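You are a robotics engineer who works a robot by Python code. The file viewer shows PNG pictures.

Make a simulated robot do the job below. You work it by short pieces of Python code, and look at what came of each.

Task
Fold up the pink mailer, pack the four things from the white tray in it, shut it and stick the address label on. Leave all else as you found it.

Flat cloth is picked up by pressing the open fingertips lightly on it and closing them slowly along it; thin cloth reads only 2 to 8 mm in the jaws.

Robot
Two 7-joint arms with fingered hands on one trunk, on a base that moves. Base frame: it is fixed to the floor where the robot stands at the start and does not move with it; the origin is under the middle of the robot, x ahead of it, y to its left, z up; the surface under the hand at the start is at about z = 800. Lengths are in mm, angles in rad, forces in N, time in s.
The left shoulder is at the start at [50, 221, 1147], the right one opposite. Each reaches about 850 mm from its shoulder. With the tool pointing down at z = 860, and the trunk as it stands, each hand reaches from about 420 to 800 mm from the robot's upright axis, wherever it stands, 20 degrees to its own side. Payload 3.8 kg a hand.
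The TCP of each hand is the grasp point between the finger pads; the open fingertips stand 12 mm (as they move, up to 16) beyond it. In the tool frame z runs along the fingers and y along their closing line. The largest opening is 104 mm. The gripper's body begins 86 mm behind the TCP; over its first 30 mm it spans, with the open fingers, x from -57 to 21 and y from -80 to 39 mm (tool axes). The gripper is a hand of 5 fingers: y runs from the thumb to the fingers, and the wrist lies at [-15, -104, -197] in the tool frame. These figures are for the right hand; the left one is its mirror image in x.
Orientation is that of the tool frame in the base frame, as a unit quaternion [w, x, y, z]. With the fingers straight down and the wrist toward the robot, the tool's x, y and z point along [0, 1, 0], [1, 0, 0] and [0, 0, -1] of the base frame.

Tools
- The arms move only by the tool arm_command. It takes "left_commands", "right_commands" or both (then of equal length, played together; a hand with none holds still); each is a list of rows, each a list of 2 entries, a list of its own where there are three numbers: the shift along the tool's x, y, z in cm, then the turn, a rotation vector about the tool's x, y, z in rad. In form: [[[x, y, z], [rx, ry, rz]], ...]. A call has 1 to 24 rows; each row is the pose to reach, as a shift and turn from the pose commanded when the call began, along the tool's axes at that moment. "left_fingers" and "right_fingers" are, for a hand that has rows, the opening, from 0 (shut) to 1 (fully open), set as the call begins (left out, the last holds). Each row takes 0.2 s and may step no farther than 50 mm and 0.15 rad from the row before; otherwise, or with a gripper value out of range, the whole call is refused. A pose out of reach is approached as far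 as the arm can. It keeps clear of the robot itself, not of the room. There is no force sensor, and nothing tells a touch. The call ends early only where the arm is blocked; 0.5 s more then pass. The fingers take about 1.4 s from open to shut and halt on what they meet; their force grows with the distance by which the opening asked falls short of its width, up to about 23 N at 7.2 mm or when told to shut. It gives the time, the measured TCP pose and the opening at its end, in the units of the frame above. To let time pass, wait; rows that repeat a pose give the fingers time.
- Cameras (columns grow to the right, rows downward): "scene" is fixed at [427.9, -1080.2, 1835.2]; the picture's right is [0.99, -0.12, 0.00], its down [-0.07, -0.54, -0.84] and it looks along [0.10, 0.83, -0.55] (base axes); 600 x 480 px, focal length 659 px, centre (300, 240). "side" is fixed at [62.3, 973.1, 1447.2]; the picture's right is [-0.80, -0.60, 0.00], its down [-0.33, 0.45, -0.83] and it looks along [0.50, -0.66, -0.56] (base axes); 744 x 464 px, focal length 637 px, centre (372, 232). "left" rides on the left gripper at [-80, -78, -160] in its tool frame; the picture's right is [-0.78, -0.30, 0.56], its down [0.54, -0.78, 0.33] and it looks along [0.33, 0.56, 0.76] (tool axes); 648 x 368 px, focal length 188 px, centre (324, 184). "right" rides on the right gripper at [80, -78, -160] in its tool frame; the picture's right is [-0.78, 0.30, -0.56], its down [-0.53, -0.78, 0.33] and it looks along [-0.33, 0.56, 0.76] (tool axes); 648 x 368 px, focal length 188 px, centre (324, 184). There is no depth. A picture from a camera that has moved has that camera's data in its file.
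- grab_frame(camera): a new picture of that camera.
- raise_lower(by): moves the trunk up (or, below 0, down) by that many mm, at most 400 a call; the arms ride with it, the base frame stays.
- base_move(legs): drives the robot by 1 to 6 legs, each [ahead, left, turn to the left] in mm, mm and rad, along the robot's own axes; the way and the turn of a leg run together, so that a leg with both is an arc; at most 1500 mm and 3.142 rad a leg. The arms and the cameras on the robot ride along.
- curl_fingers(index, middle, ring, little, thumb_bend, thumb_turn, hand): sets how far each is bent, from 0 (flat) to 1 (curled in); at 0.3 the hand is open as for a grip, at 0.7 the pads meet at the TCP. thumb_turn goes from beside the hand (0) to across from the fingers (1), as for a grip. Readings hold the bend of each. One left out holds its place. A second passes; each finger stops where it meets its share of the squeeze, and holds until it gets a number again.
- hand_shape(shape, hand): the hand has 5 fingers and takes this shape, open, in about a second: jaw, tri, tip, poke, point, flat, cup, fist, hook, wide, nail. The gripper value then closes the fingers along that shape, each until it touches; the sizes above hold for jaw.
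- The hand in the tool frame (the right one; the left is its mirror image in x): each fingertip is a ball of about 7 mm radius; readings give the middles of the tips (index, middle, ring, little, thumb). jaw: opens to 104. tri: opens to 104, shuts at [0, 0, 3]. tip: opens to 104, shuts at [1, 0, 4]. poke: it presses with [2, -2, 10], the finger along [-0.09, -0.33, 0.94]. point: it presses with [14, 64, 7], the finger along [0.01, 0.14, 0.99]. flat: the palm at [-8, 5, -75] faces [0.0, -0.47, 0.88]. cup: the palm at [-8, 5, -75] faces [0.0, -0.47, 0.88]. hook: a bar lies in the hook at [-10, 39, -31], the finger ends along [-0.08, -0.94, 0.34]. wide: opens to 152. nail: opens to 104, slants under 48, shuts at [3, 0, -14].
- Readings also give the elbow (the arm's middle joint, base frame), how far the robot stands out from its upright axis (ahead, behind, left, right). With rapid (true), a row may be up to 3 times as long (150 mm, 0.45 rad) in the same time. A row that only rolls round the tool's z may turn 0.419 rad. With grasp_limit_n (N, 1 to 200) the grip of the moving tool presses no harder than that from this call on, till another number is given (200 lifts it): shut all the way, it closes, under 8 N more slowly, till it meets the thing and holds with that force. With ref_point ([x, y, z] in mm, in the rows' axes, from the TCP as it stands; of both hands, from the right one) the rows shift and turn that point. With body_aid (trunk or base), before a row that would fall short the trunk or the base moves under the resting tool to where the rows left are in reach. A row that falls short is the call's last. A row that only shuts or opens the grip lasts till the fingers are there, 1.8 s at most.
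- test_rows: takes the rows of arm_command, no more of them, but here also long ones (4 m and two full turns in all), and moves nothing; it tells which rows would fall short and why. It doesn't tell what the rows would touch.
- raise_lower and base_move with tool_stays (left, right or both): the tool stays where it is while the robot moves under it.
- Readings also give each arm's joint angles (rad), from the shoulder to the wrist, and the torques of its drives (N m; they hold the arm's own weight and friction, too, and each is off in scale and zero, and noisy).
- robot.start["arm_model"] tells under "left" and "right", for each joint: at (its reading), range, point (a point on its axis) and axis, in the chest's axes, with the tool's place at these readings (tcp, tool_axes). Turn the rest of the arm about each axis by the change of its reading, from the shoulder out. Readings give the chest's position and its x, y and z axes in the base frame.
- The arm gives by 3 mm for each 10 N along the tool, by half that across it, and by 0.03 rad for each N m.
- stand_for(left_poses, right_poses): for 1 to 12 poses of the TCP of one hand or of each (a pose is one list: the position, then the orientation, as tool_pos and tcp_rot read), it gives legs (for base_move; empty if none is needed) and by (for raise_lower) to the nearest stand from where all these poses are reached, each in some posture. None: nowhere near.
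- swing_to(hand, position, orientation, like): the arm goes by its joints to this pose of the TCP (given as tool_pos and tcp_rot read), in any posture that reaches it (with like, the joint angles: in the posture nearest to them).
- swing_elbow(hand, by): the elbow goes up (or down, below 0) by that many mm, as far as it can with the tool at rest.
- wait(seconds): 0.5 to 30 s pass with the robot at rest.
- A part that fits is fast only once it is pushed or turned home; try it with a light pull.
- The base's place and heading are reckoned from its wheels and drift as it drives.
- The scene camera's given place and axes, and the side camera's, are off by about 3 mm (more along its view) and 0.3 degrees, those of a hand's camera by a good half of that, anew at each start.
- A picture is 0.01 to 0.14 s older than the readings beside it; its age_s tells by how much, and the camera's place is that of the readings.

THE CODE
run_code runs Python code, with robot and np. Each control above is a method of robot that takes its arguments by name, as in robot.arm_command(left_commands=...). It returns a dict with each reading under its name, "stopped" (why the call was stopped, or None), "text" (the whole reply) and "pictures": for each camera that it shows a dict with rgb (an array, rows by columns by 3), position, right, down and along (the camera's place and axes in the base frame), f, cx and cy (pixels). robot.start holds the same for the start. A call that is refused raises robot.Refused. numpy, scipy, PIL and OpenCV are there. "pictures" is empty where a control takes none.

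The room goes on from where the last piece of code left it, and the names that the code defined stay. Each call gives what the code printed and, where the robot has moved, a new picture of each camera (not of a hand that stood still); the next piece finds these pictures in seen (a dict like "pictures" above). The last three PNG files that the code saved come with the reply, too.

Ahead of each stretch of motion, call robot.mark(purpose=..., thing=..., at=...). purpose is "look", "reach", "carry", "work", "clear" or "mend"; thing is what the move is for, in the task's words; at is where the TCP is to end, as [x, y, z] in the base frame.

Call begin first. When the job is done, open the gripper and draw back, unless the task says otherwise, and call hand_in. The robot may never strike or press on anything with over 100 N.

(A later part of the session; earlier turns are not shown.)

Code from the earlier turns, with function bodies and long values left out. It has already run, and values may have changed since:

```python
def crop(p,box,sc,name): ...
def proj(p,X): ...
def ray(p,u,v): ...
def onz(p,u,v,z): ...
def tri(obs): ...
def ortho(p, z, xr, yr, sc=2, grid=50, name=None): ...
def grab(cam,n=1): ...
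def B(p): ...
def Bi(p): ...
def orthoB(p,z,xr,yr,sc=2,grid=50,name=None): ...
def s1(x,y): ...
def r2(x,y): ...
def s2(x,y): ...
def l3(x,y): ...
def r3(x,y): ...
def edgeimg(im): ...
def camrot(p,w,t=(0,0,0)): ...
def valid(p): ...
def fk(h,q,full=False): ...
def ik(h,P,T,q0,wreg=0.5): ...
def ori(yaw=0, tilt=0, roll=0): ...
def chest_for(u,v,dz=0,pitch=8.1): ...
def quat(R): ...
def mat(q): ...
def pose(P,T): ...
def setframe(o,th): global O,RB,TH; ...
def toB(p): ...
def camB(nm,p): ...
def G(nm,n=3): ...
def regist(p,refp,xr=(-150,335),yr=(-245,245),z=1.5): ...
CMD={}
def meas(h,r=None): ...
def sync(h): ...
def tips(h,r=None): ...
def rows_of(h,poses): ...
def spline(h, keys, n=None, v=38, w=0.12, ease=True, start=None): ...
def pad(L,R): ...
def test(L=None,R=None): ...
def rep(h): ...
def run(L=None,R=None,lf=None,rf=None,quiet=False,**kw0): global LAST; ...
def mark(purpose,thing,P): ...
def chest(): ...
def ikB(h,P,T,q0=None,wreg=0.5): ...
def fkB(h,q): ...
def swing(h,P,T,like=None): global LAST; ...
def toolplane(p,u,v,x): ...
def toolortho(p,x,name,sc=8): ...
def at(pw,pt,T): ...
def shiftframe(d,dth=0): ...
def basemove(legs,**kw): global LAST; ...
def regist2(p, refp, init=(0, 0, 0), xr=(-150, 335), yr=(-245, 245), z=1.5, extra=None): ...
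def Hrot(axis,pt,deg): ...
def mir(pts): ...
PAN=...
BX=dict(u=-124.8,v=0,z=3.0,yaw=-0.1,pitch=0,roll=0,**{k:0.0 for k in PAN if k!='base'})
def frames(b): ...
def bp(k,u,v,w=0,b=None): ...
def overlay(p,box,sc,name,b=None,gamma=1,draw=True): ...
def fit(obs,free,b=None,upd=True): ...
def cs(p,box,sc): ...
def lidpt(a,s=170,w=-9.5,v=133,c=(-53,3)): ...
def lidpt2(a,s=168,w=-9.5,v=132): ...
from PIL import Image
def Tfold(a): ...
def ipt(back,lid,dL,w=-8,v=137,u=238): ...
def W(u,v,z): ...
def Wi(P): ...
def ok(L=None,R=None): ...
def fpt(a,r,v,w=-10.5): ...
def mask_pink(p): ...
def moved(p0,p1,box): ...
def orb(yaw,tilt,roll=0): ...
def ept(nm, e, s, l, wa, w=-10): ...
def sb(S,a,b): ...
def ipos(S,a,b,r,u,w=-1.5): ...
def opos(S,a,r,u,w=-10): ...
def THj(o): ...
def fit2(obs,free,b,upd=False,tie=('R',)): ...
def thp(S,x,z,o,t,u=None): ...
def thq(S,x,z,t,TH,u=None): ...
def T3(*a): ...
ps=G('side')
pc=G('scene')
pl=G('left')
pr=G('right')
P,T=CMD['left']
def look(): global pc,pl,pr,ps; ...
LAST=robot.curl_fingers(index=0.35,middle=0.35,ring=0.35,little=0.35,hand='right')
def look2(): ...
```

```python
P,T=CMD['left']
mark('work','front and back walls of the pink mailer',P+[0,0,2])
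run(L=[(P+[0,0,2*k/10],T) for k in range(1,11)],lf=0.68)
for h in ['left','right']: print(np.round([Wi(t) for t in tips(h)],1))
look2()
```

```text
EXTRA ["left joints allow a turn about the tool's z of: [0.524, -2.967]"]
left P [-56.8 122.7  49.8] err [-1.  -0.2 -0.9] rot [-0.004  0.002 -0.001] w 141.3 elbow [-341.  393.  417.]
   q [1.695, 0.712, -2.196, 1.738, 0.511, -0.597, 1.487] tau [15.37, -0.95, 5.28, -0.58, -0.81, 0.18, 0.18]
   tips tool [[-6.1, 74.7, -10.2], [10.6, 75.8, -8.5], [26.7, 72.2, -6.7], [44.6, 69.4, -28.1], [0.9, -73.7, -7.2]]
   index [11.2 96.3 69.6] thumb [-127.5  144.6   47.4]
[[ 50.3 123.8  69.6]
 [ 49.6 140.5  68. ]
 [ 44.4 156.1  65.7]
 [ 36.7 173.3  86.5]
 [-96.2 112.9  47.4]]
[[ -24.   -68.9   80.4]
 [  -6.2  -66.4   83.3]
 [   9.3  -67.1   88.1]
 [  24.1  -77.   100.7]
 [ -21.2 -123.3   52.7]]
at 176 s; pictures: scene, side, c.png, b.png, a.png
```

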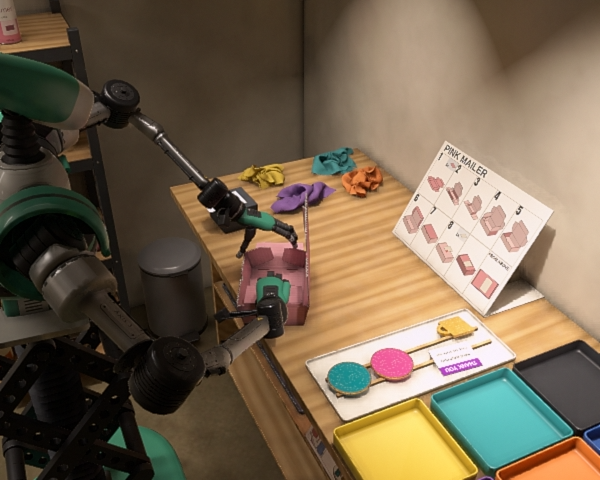

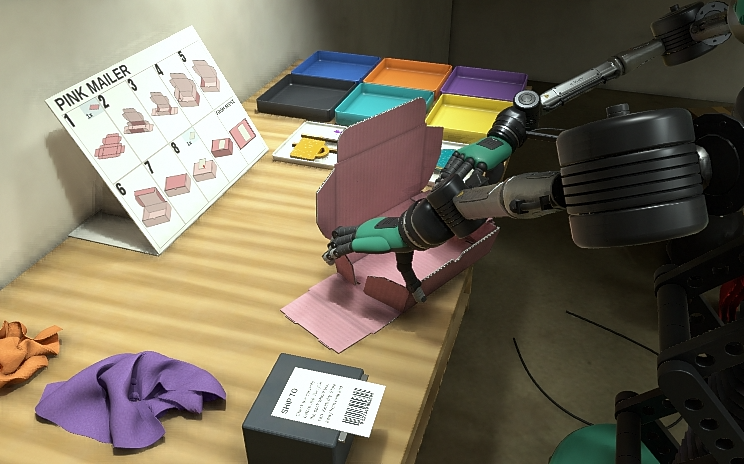

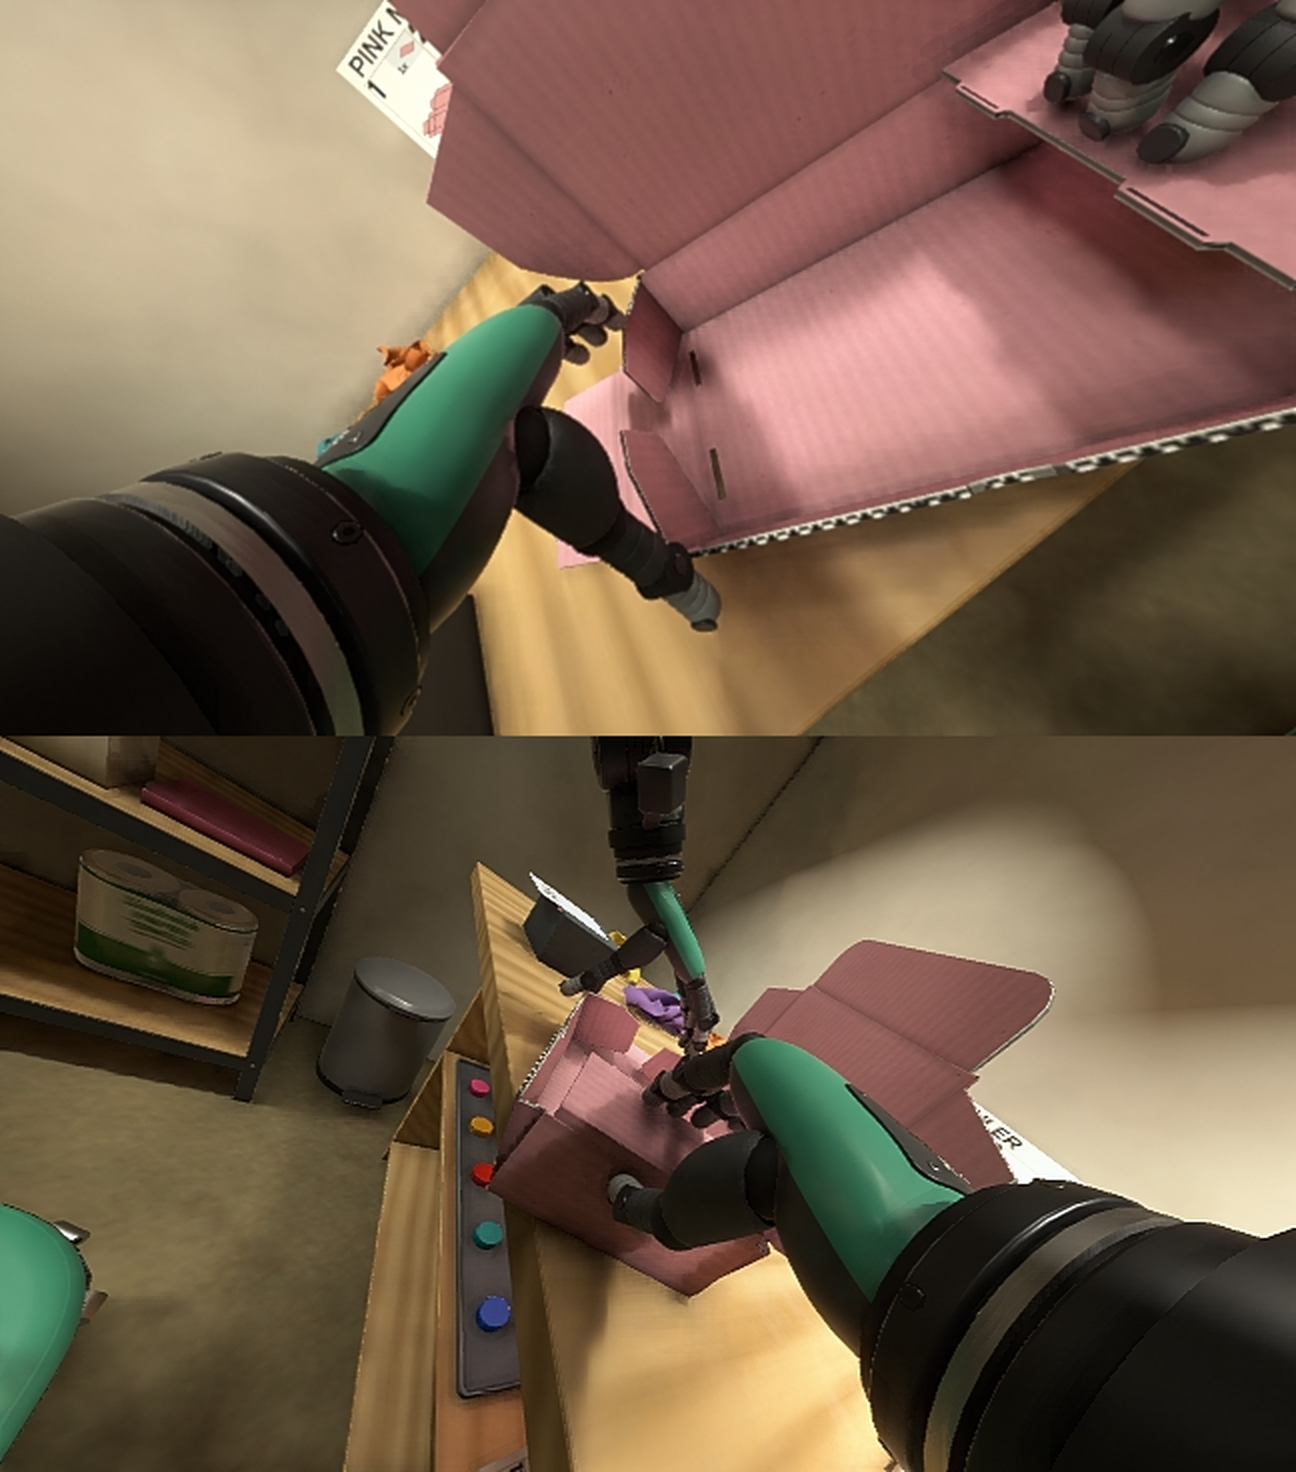

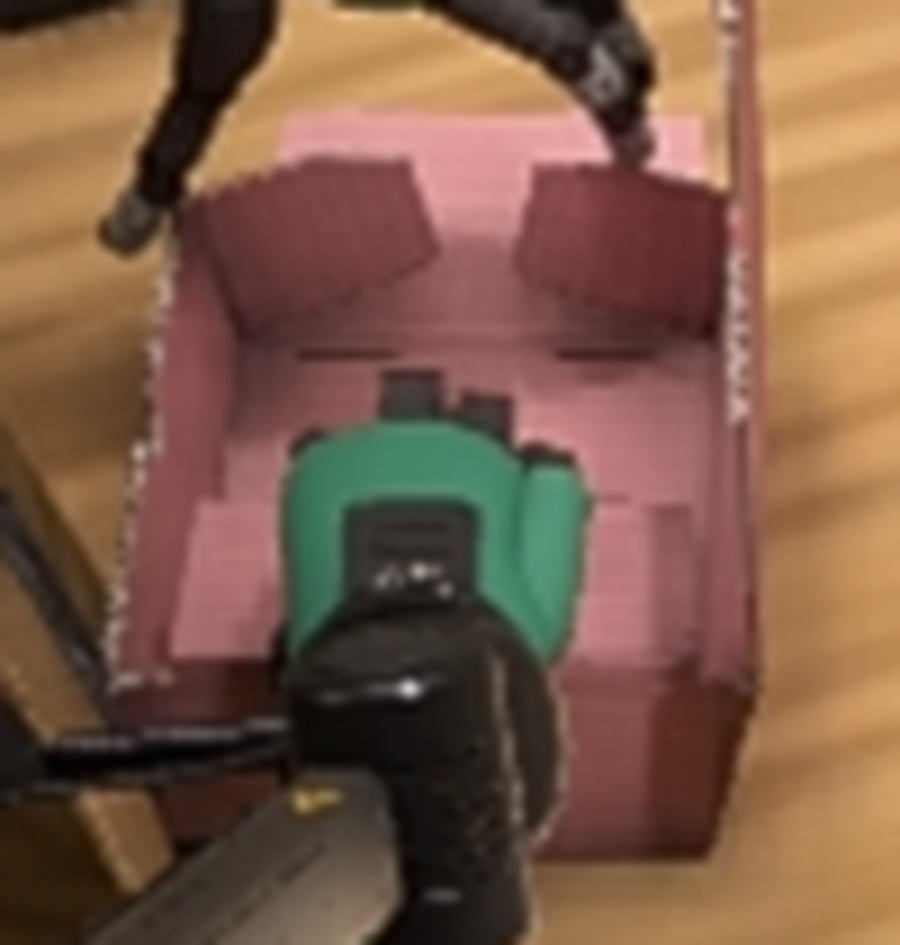

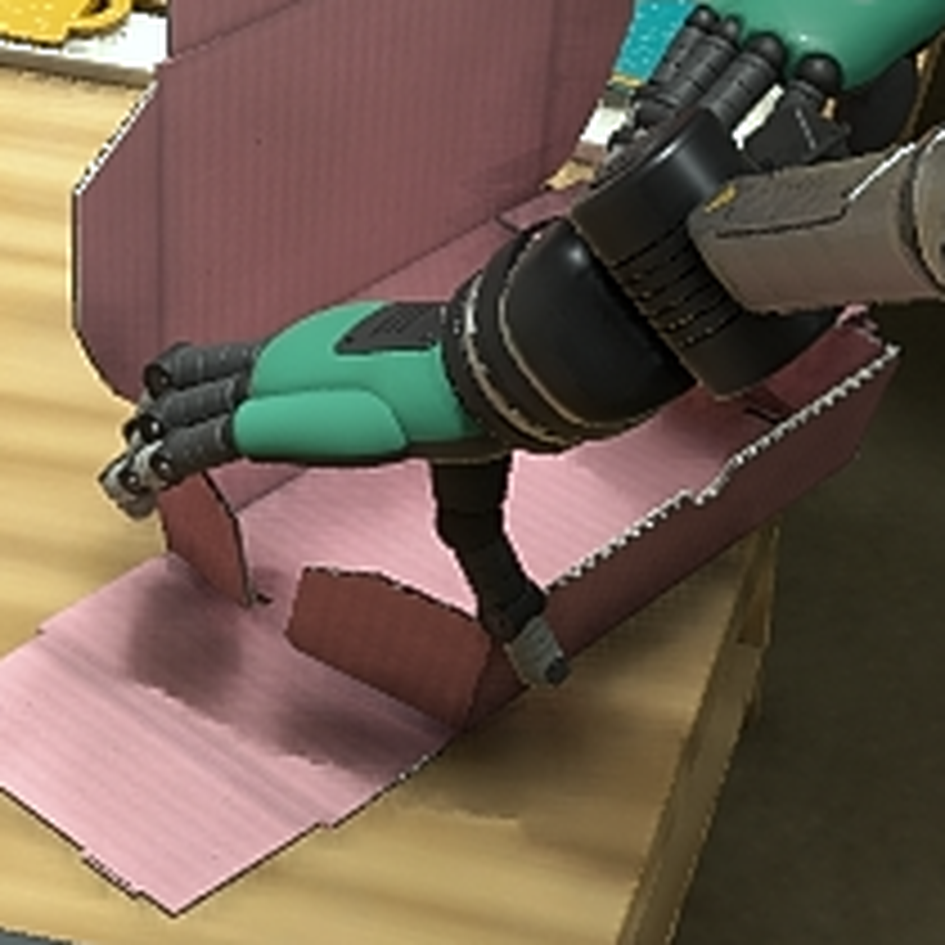

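```python
for k,v in PAN.items(): print(k,v[3])
b=dict(BX,front=76,back=76,oR=91,sR=40,iR=40,eFR=105,eBR=105,u=BX['u']+2.5,yaw=BX['yaw']-1)
overlay(ps,(270,80,530,380),3.6,'a.png',b)
overlay(pc,(200,180,400,400),4.5,'b.png',b)
overlay(pl,(200,0,648,368),2.8,'c.png',b)
```

```text
base [(-72, -116), (-72, 116), (72, 116), (72, -116)]
front [(-72, -113), (-72, 113), (-131, 113), (-131, 11), (-121, 0), (-131, -11), (-131, -113)]
back [(72, -113), (72, 113), (131, 113), (131, -113)]
lid [(131, -105), (131, 105), (270, 105), (270, -105)]
tuck [(270, -100), (270, 100), (308, 100), (319, 95), (323, 85), (323, -85), (319, -95), (308, -100)]
eFL [(-75, 113), (-75, 176), (-79, 180), (-113, 180), (-126, 157), (-129, 113)]
eBL [(75, 113), (75, 176), (79, 180), (113, 180), (126, 157), (129, 113)]
dL [(133, 105), (137, 118), (147, 130), (165, 141), (193, 155), (247, 155), (262, 105)]
oL [(-73, 116), (-73, 176), (73, 176), (73, 116)]
sL [(-70, 176), (-70, 182), (70, 182), (70, 176)]
iL [(-70, 182), (-66, 240), (-51, 240), (-50, 242), (-26, 242), (-25, 240), (25, 240), (26, 242), (50, 242), (51, 240), (66, 240), (70, 182)]
eFR [(-75, -113), (-75, -176), (-79, -180), (-113, -180), (-126, -157), (-129, -113)]
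eBR [(75, -113), (75, -176), (79, -180), (113, -180), (126, -157), (129, -113)]
dR [(133, -105), (137, -118), (147, -130), (165, -141), (193, -155), (247, -155), (262, -105)]
oR [(-73, -116), (-73, -176), (73, -176), (73, -116)]
sR [(-70, -176), (-70, -182), (70, -182), (70, -176)]
iR [(-70, -182), (-66, -240), (-51, -240), (-50, -242), (-26, -242), (-25, -240), (25, -240), (26, -242), (50, -242), (51, -240), (66, -240), (70, -182)]
at 176 s; pictures: a.png, b.png, c.png
```

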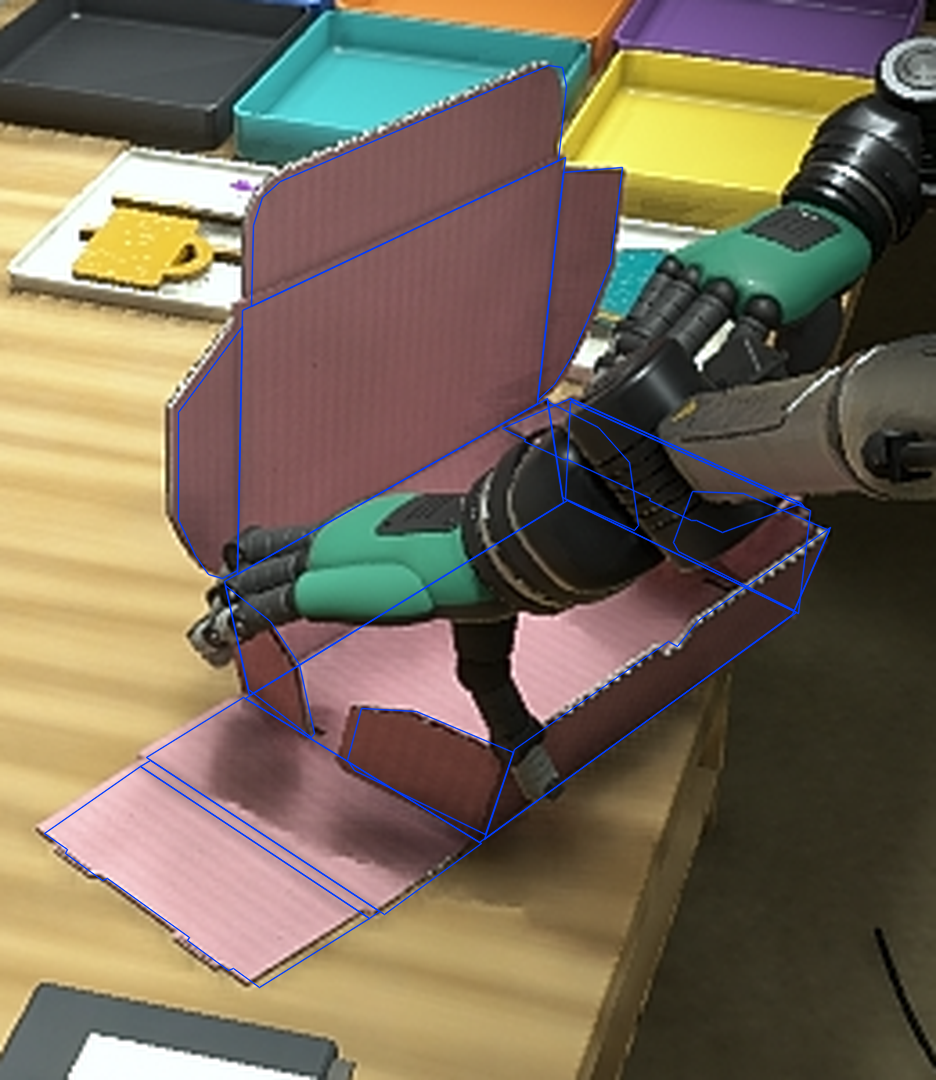

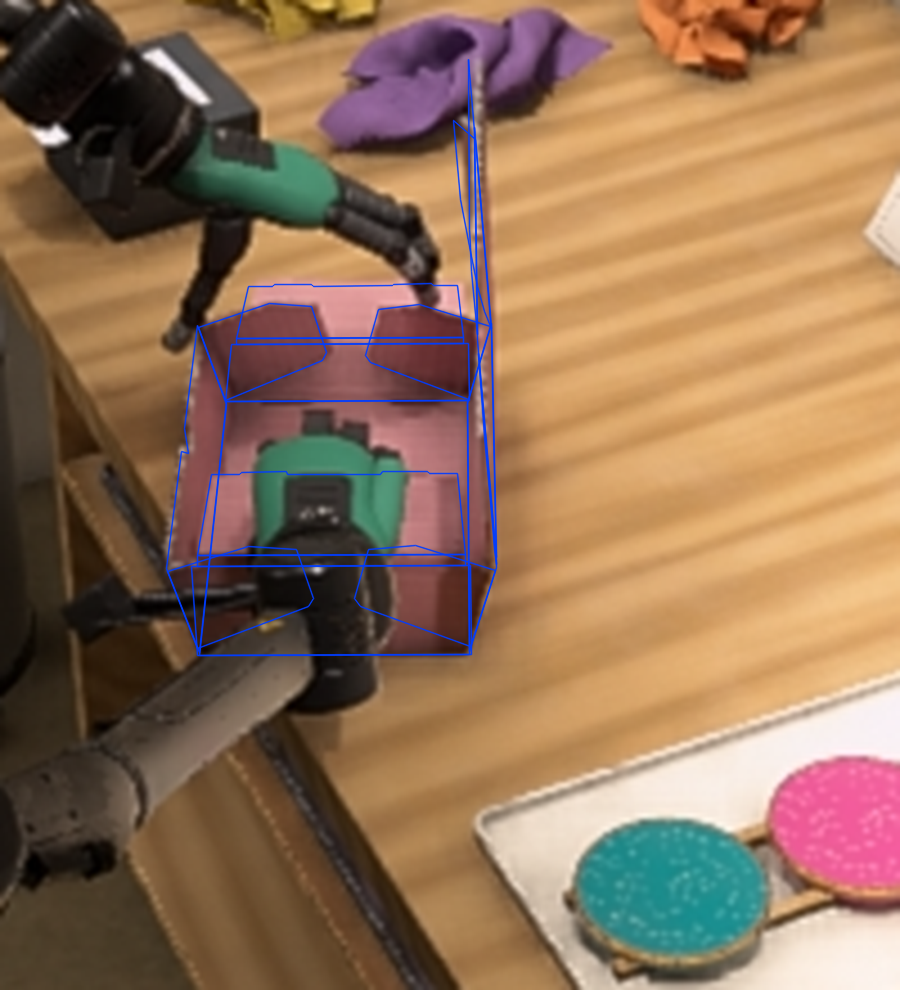

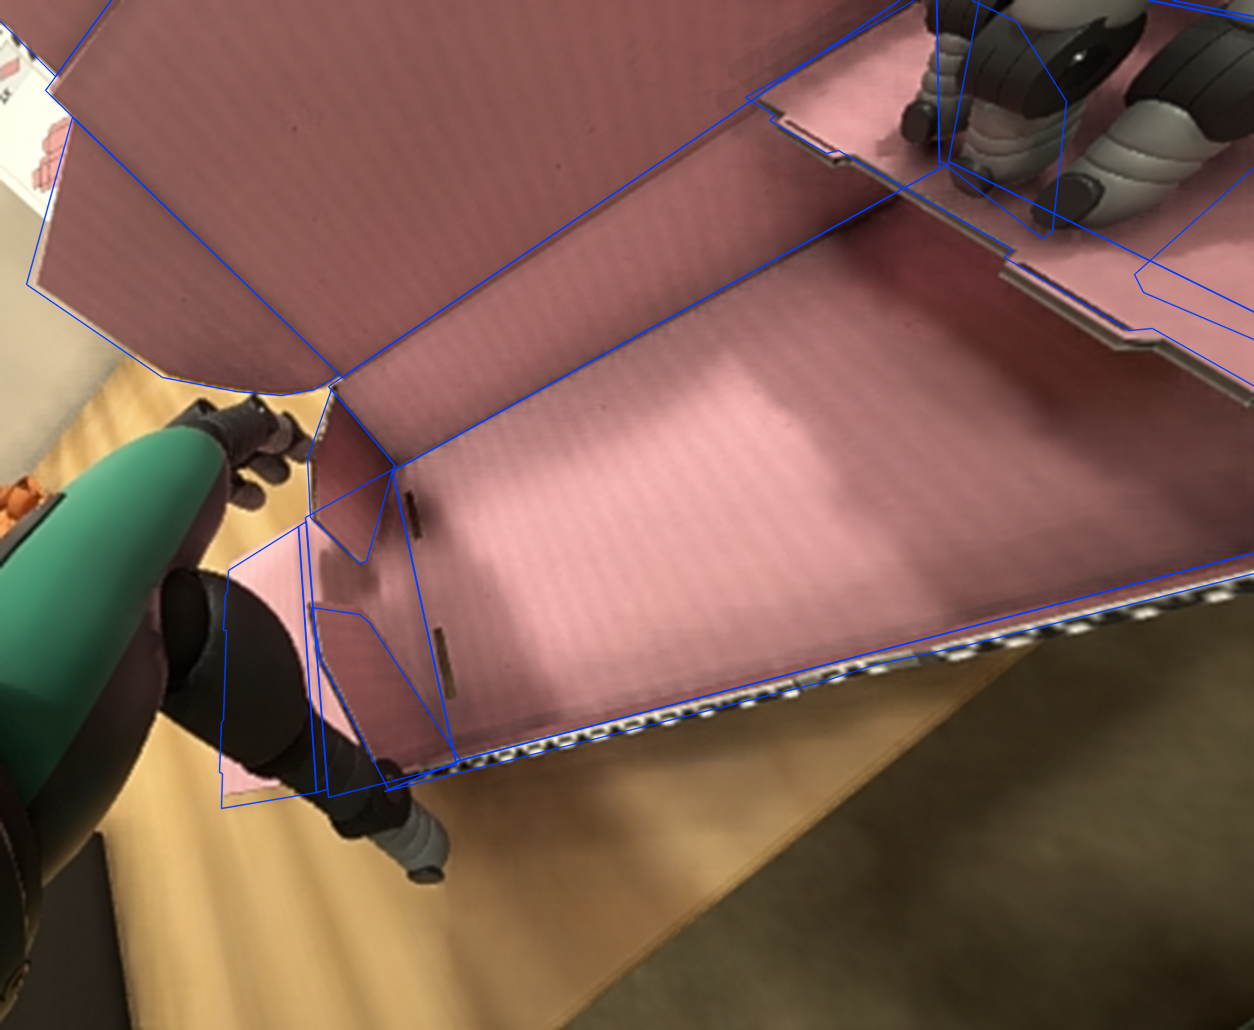

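```python
BX.update(u=BX['u']+3,yaw=BX['yaw']-1.4,front=77,back=76)
LAST=robot.curl_fingers(thumb_bend=0.30,hand='left')
rep('left'); print(LAST['left_bend'])
for h in ['left','right']: print(np.round([Wi(t) for t in tips(h)],1))
look2()
```

```text
left P [-56.6 122.4  49.7] err [-0.8 -0.5 -1. ] rot [-0.003  0.    -0.001] w 133.4 elbow [-341.  393.  417.]
   q [1.695, 0.712, -2.196, 1.738, 0.51, -0.599, 1.489] tau [15.24, -0.77, 4.65, 0.03, -0.78, 0.14, 0.17]
   tips tool [[-6.1, 74.7, -10.2], [10.6, 75.8, -8.5], [26.7, 72.2, -6.7], [44.6, 69.4, -28.1], [11.9, -72.0, -5.9]]
   index [11.4 96.  69.6] thumb [-122.4  154.3   46.1]
[0.2, 0.21, 0.22, 0.14, 0.06, 1.0]
[[  44.9  123.5   69.6]
 [  43.8  140.2   68. ]
 [  38.1  155.7   65.7]
 [  30.   172.6   86.5]
 [-101.1  120.3   46.1]]
[[ -25.1  -70.7   80.4]
 [  -7.3  -67.8   83.3]
 [   8.3  -68.1   88.1]
 [  23.3  -77.6  100.7]
 [ -20.9 -125.    52.7]]
at 177 s; pictures: scene, left, side, c.png, b.png, a.png
```

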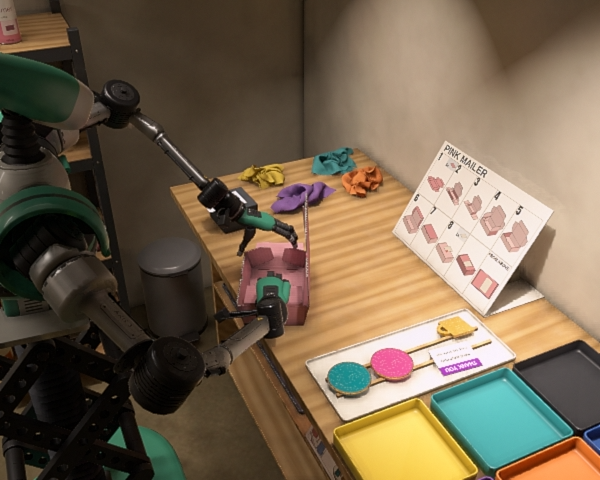

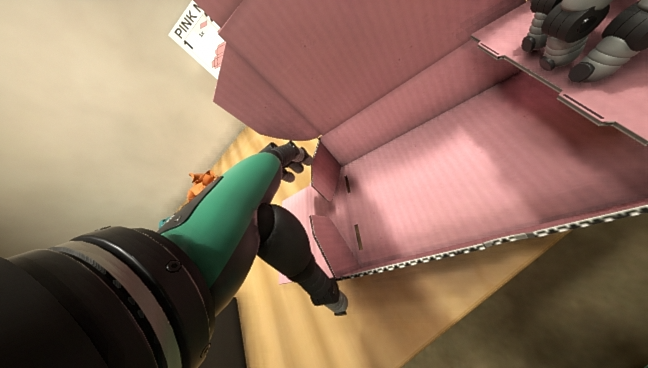

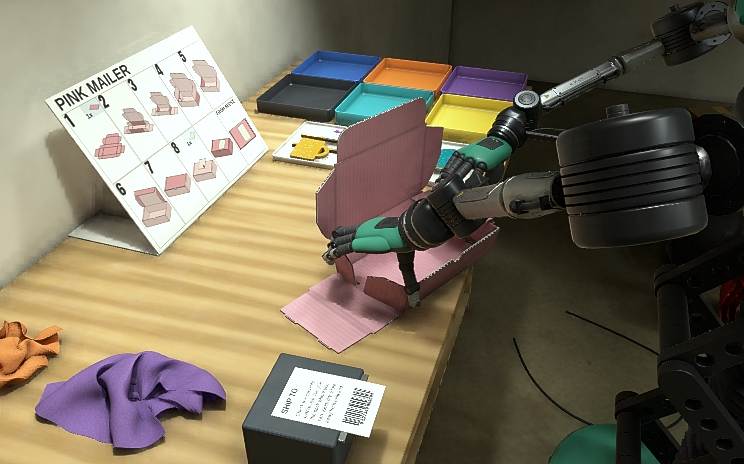

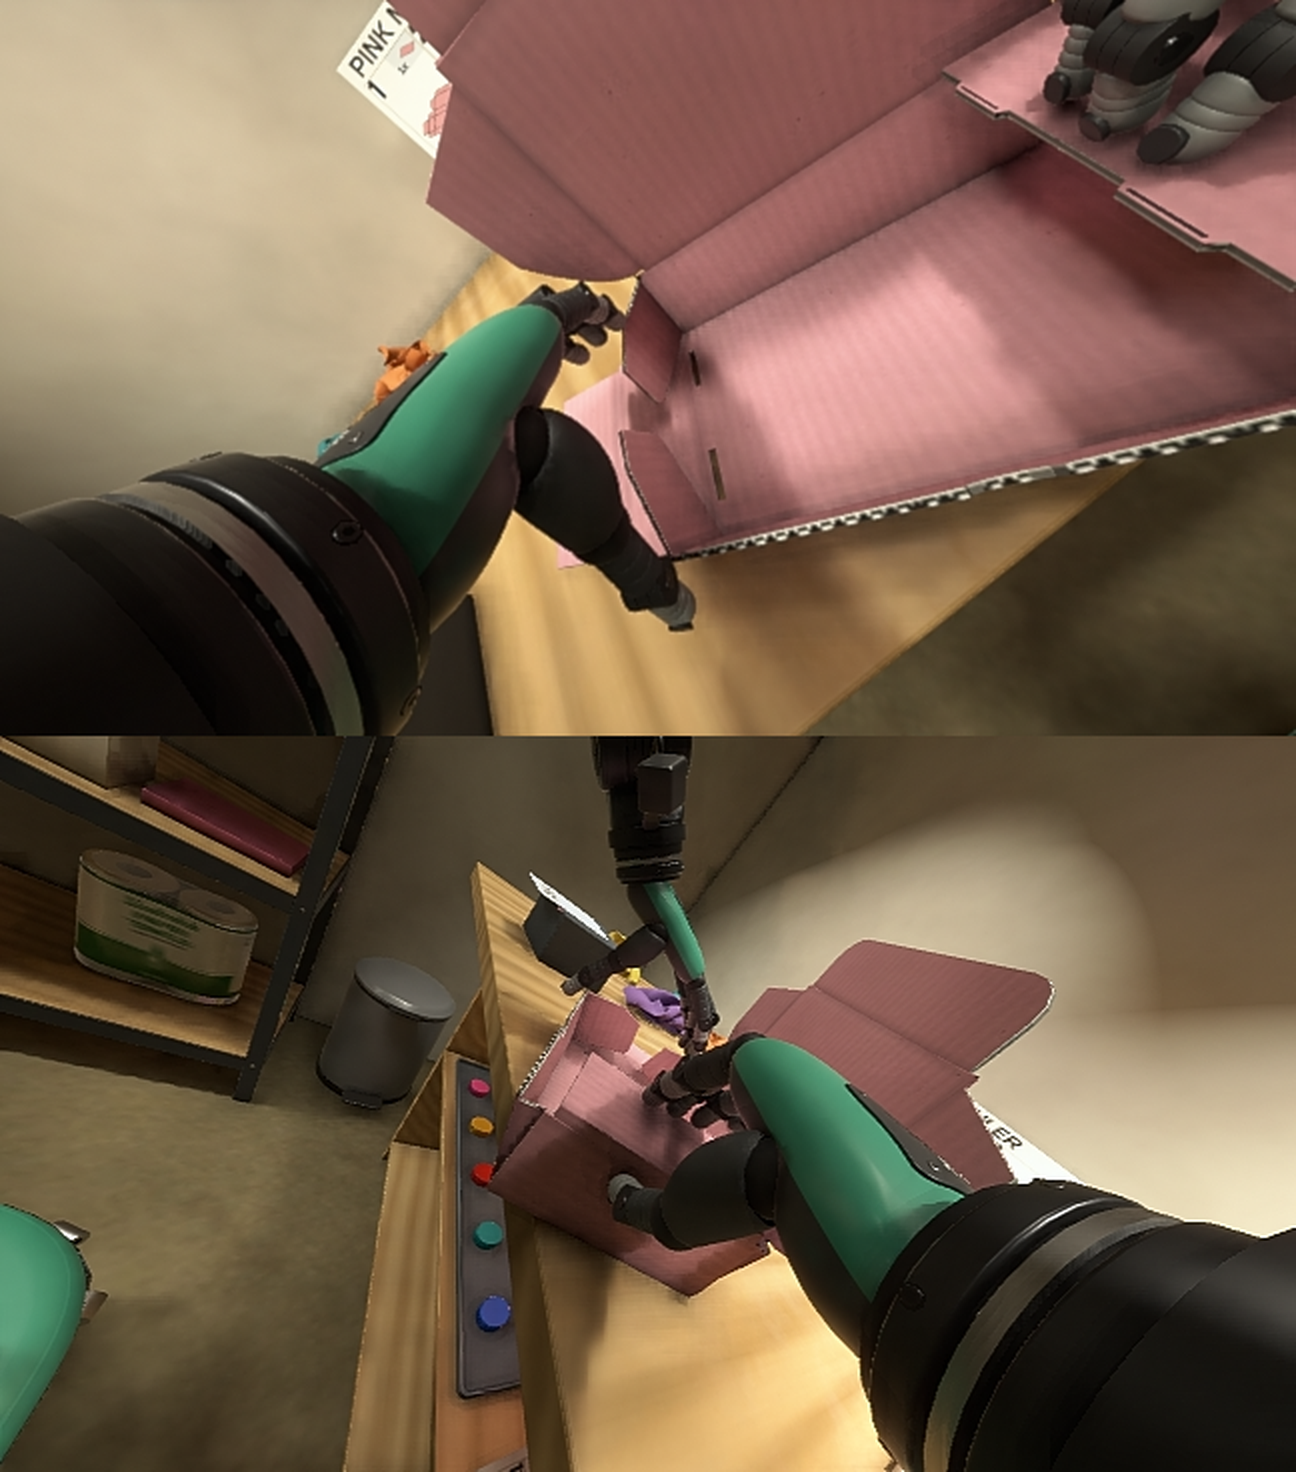

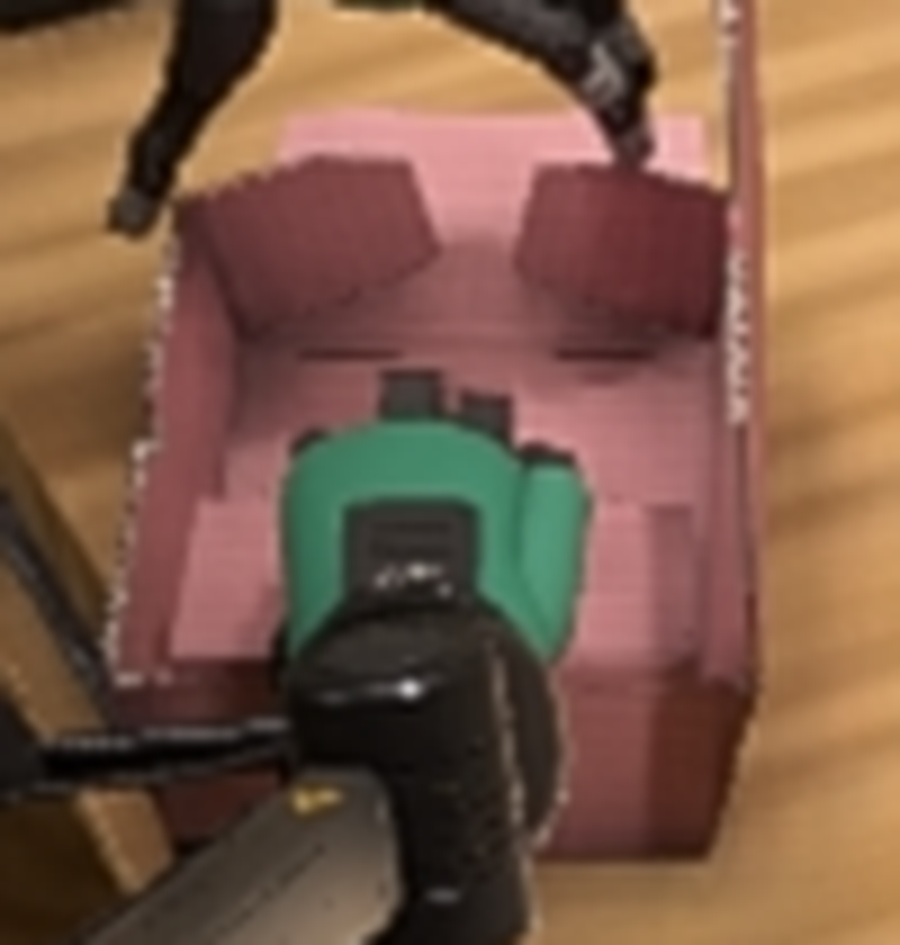

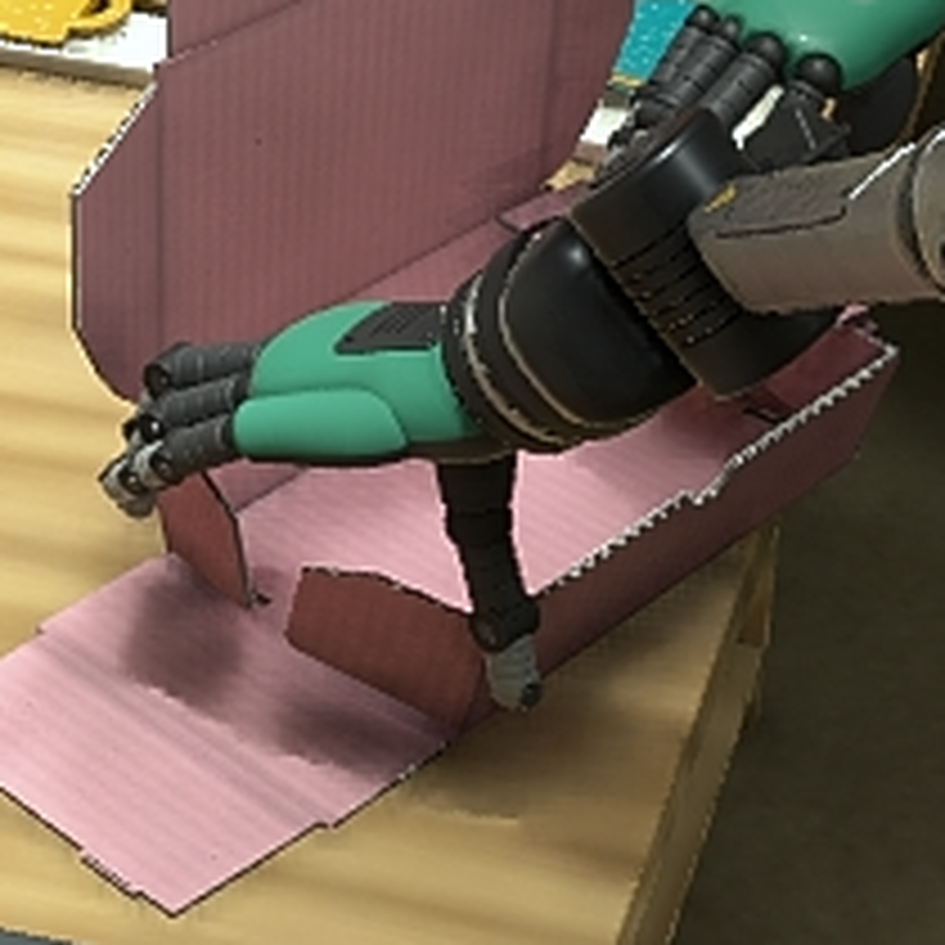

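```python
import linecache
fn=look2.__code__.co_filename; print(fn, W.__code__.co_filename)
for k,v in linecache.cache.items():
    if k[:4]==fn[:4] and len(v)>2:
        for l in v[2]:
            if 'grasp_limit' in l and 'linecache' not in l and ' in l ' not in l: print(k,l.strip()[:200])
```

```text
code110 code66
at 177 s; pictures: none, as the robot has not moved
```

```python
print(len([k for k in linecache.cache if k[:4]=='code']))
pr=G('right',8); ps=G('side',8); pc=G('scene',8)
b=dict(BX,oR=90,sR=40,iR=40,eFR=92,eBR=92)
overlay(pr,(235,120,405,290),6,'a.png',b,gamma=0.6,draw=False)
overlay(pr,(235,120,405,290),6,'b.png',b,gamma=0.6)
overlay(ps,(460,200,520,260),14,'c.png',b,gamma=0.7,draw=False)
```

```text
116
at 177 s; pictures: a.png, b.png, c.png
```

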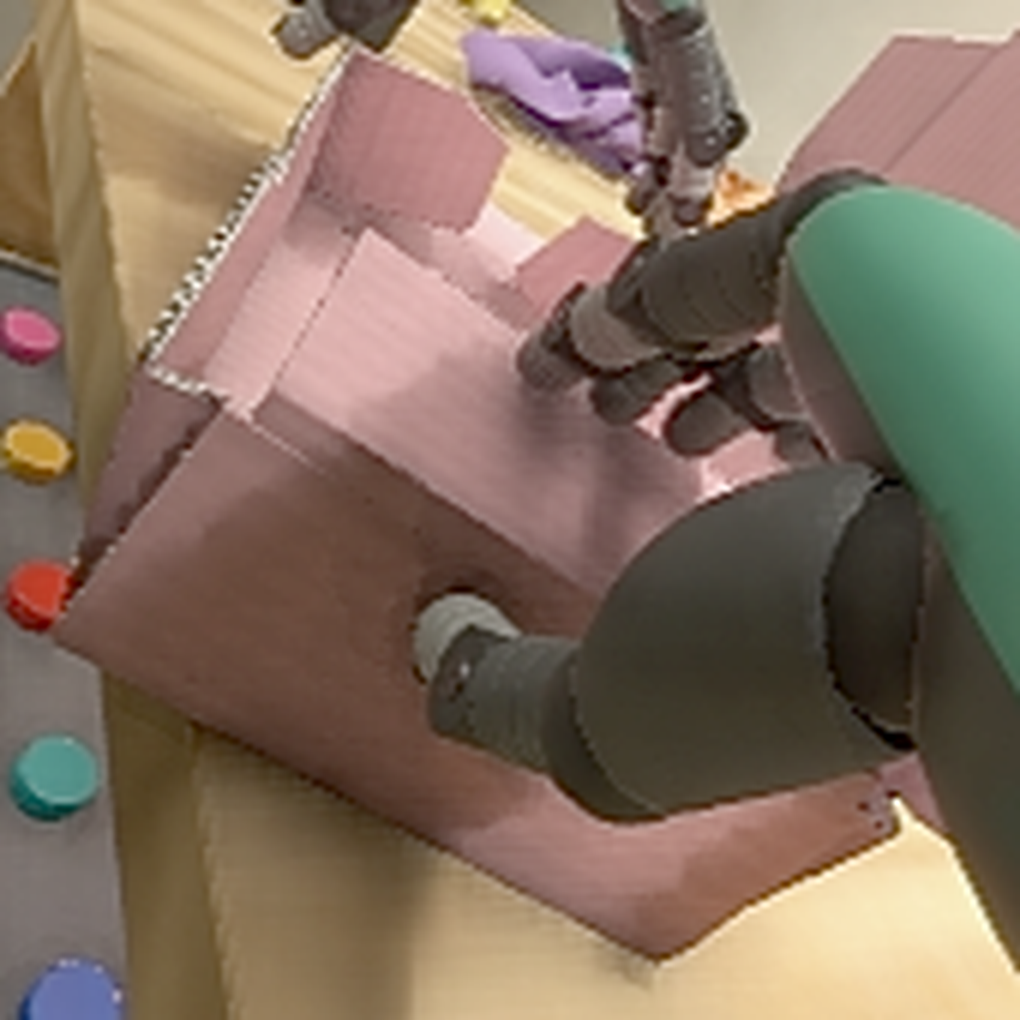

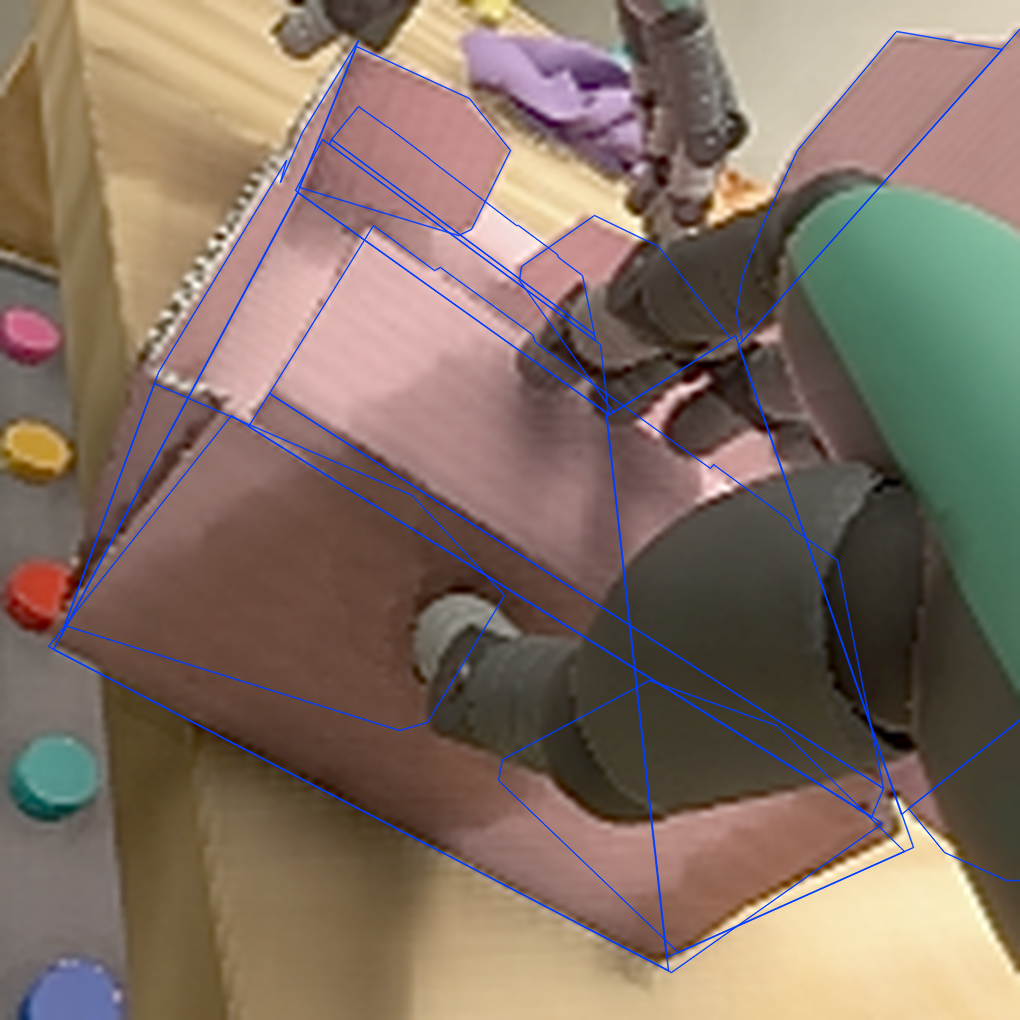

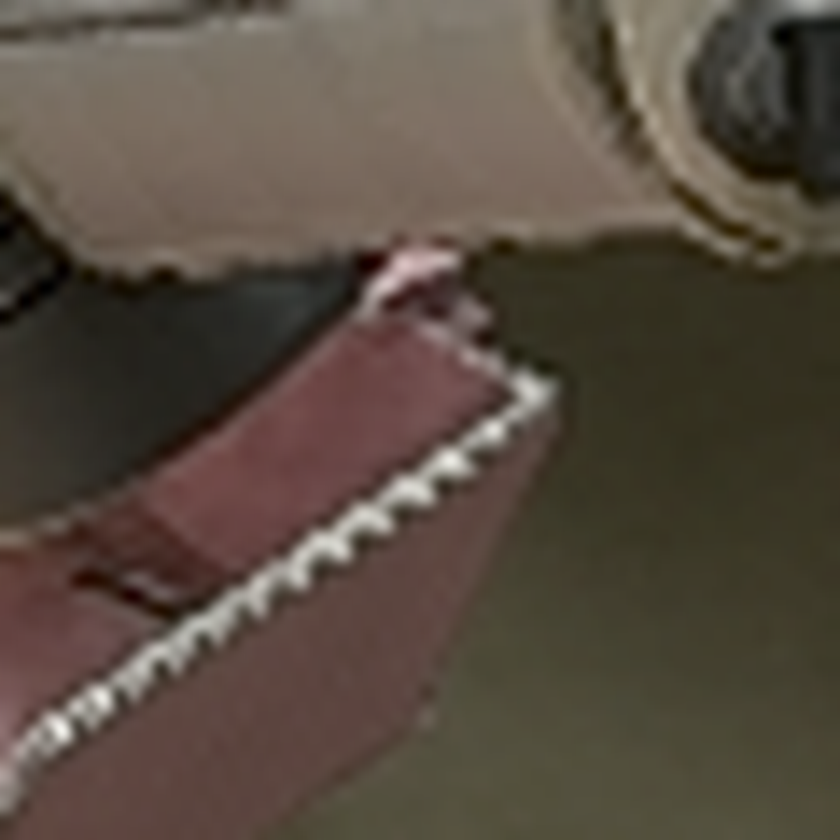

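```python
LAST=robot.curl_fingers(thumb_bend=0.32,thumb_turn=1.0,hand='left')
rep('left'); print(LAST['left_bend'])
for h in ['left','right']: print(np.round([Wi(t) for t in tips(h)],1))
look2()
```

```text
left P [-56.7 122.8  50.1] err [-0.9 -0.1 -0.6] rot [-0.004  0.002 -0.001] w 116.7 elbow [-341.  393.  417.]
   q [1.696, 0.714, -2.197, 1.74, 0.515, -0.599, 1.485] tau [15.09, -1.17, 5.15, -0.28, -0.93, 0.13, 0.13]
   tips tool [[-6.1, 73.3, -8.6], [10.6, 75.8, -8.5], [26.7, 72.2, -6.7], [44.6, 69.4, -28.1], [-1.7, -56.3, 2.8]]
   index [10.2 96.7 68.2] thumb [-110.4  136.9   40. ]
[0.21, 0.21, 0.22, 0.14, 0.33, 0.97]
[[ 43.5 123.7  68.2]
 [ 43.5 140.5  68.3]
 [ 37.9 156.   66. ]
 [ 29.8 173.   86.8]
 [-82.8 109.5  40. ]]
[[ -24.7  -66.3   84.8]
 [  -8.4  -67.8   83.1]
 [   8.4  -67.9   87.9]
 [  23.5  -77.4  100.5]
 [ -20.8 -124.8   52.5]]
at 178 s; pictures: scene, right, left, side, c.png, b.png, a.png
```

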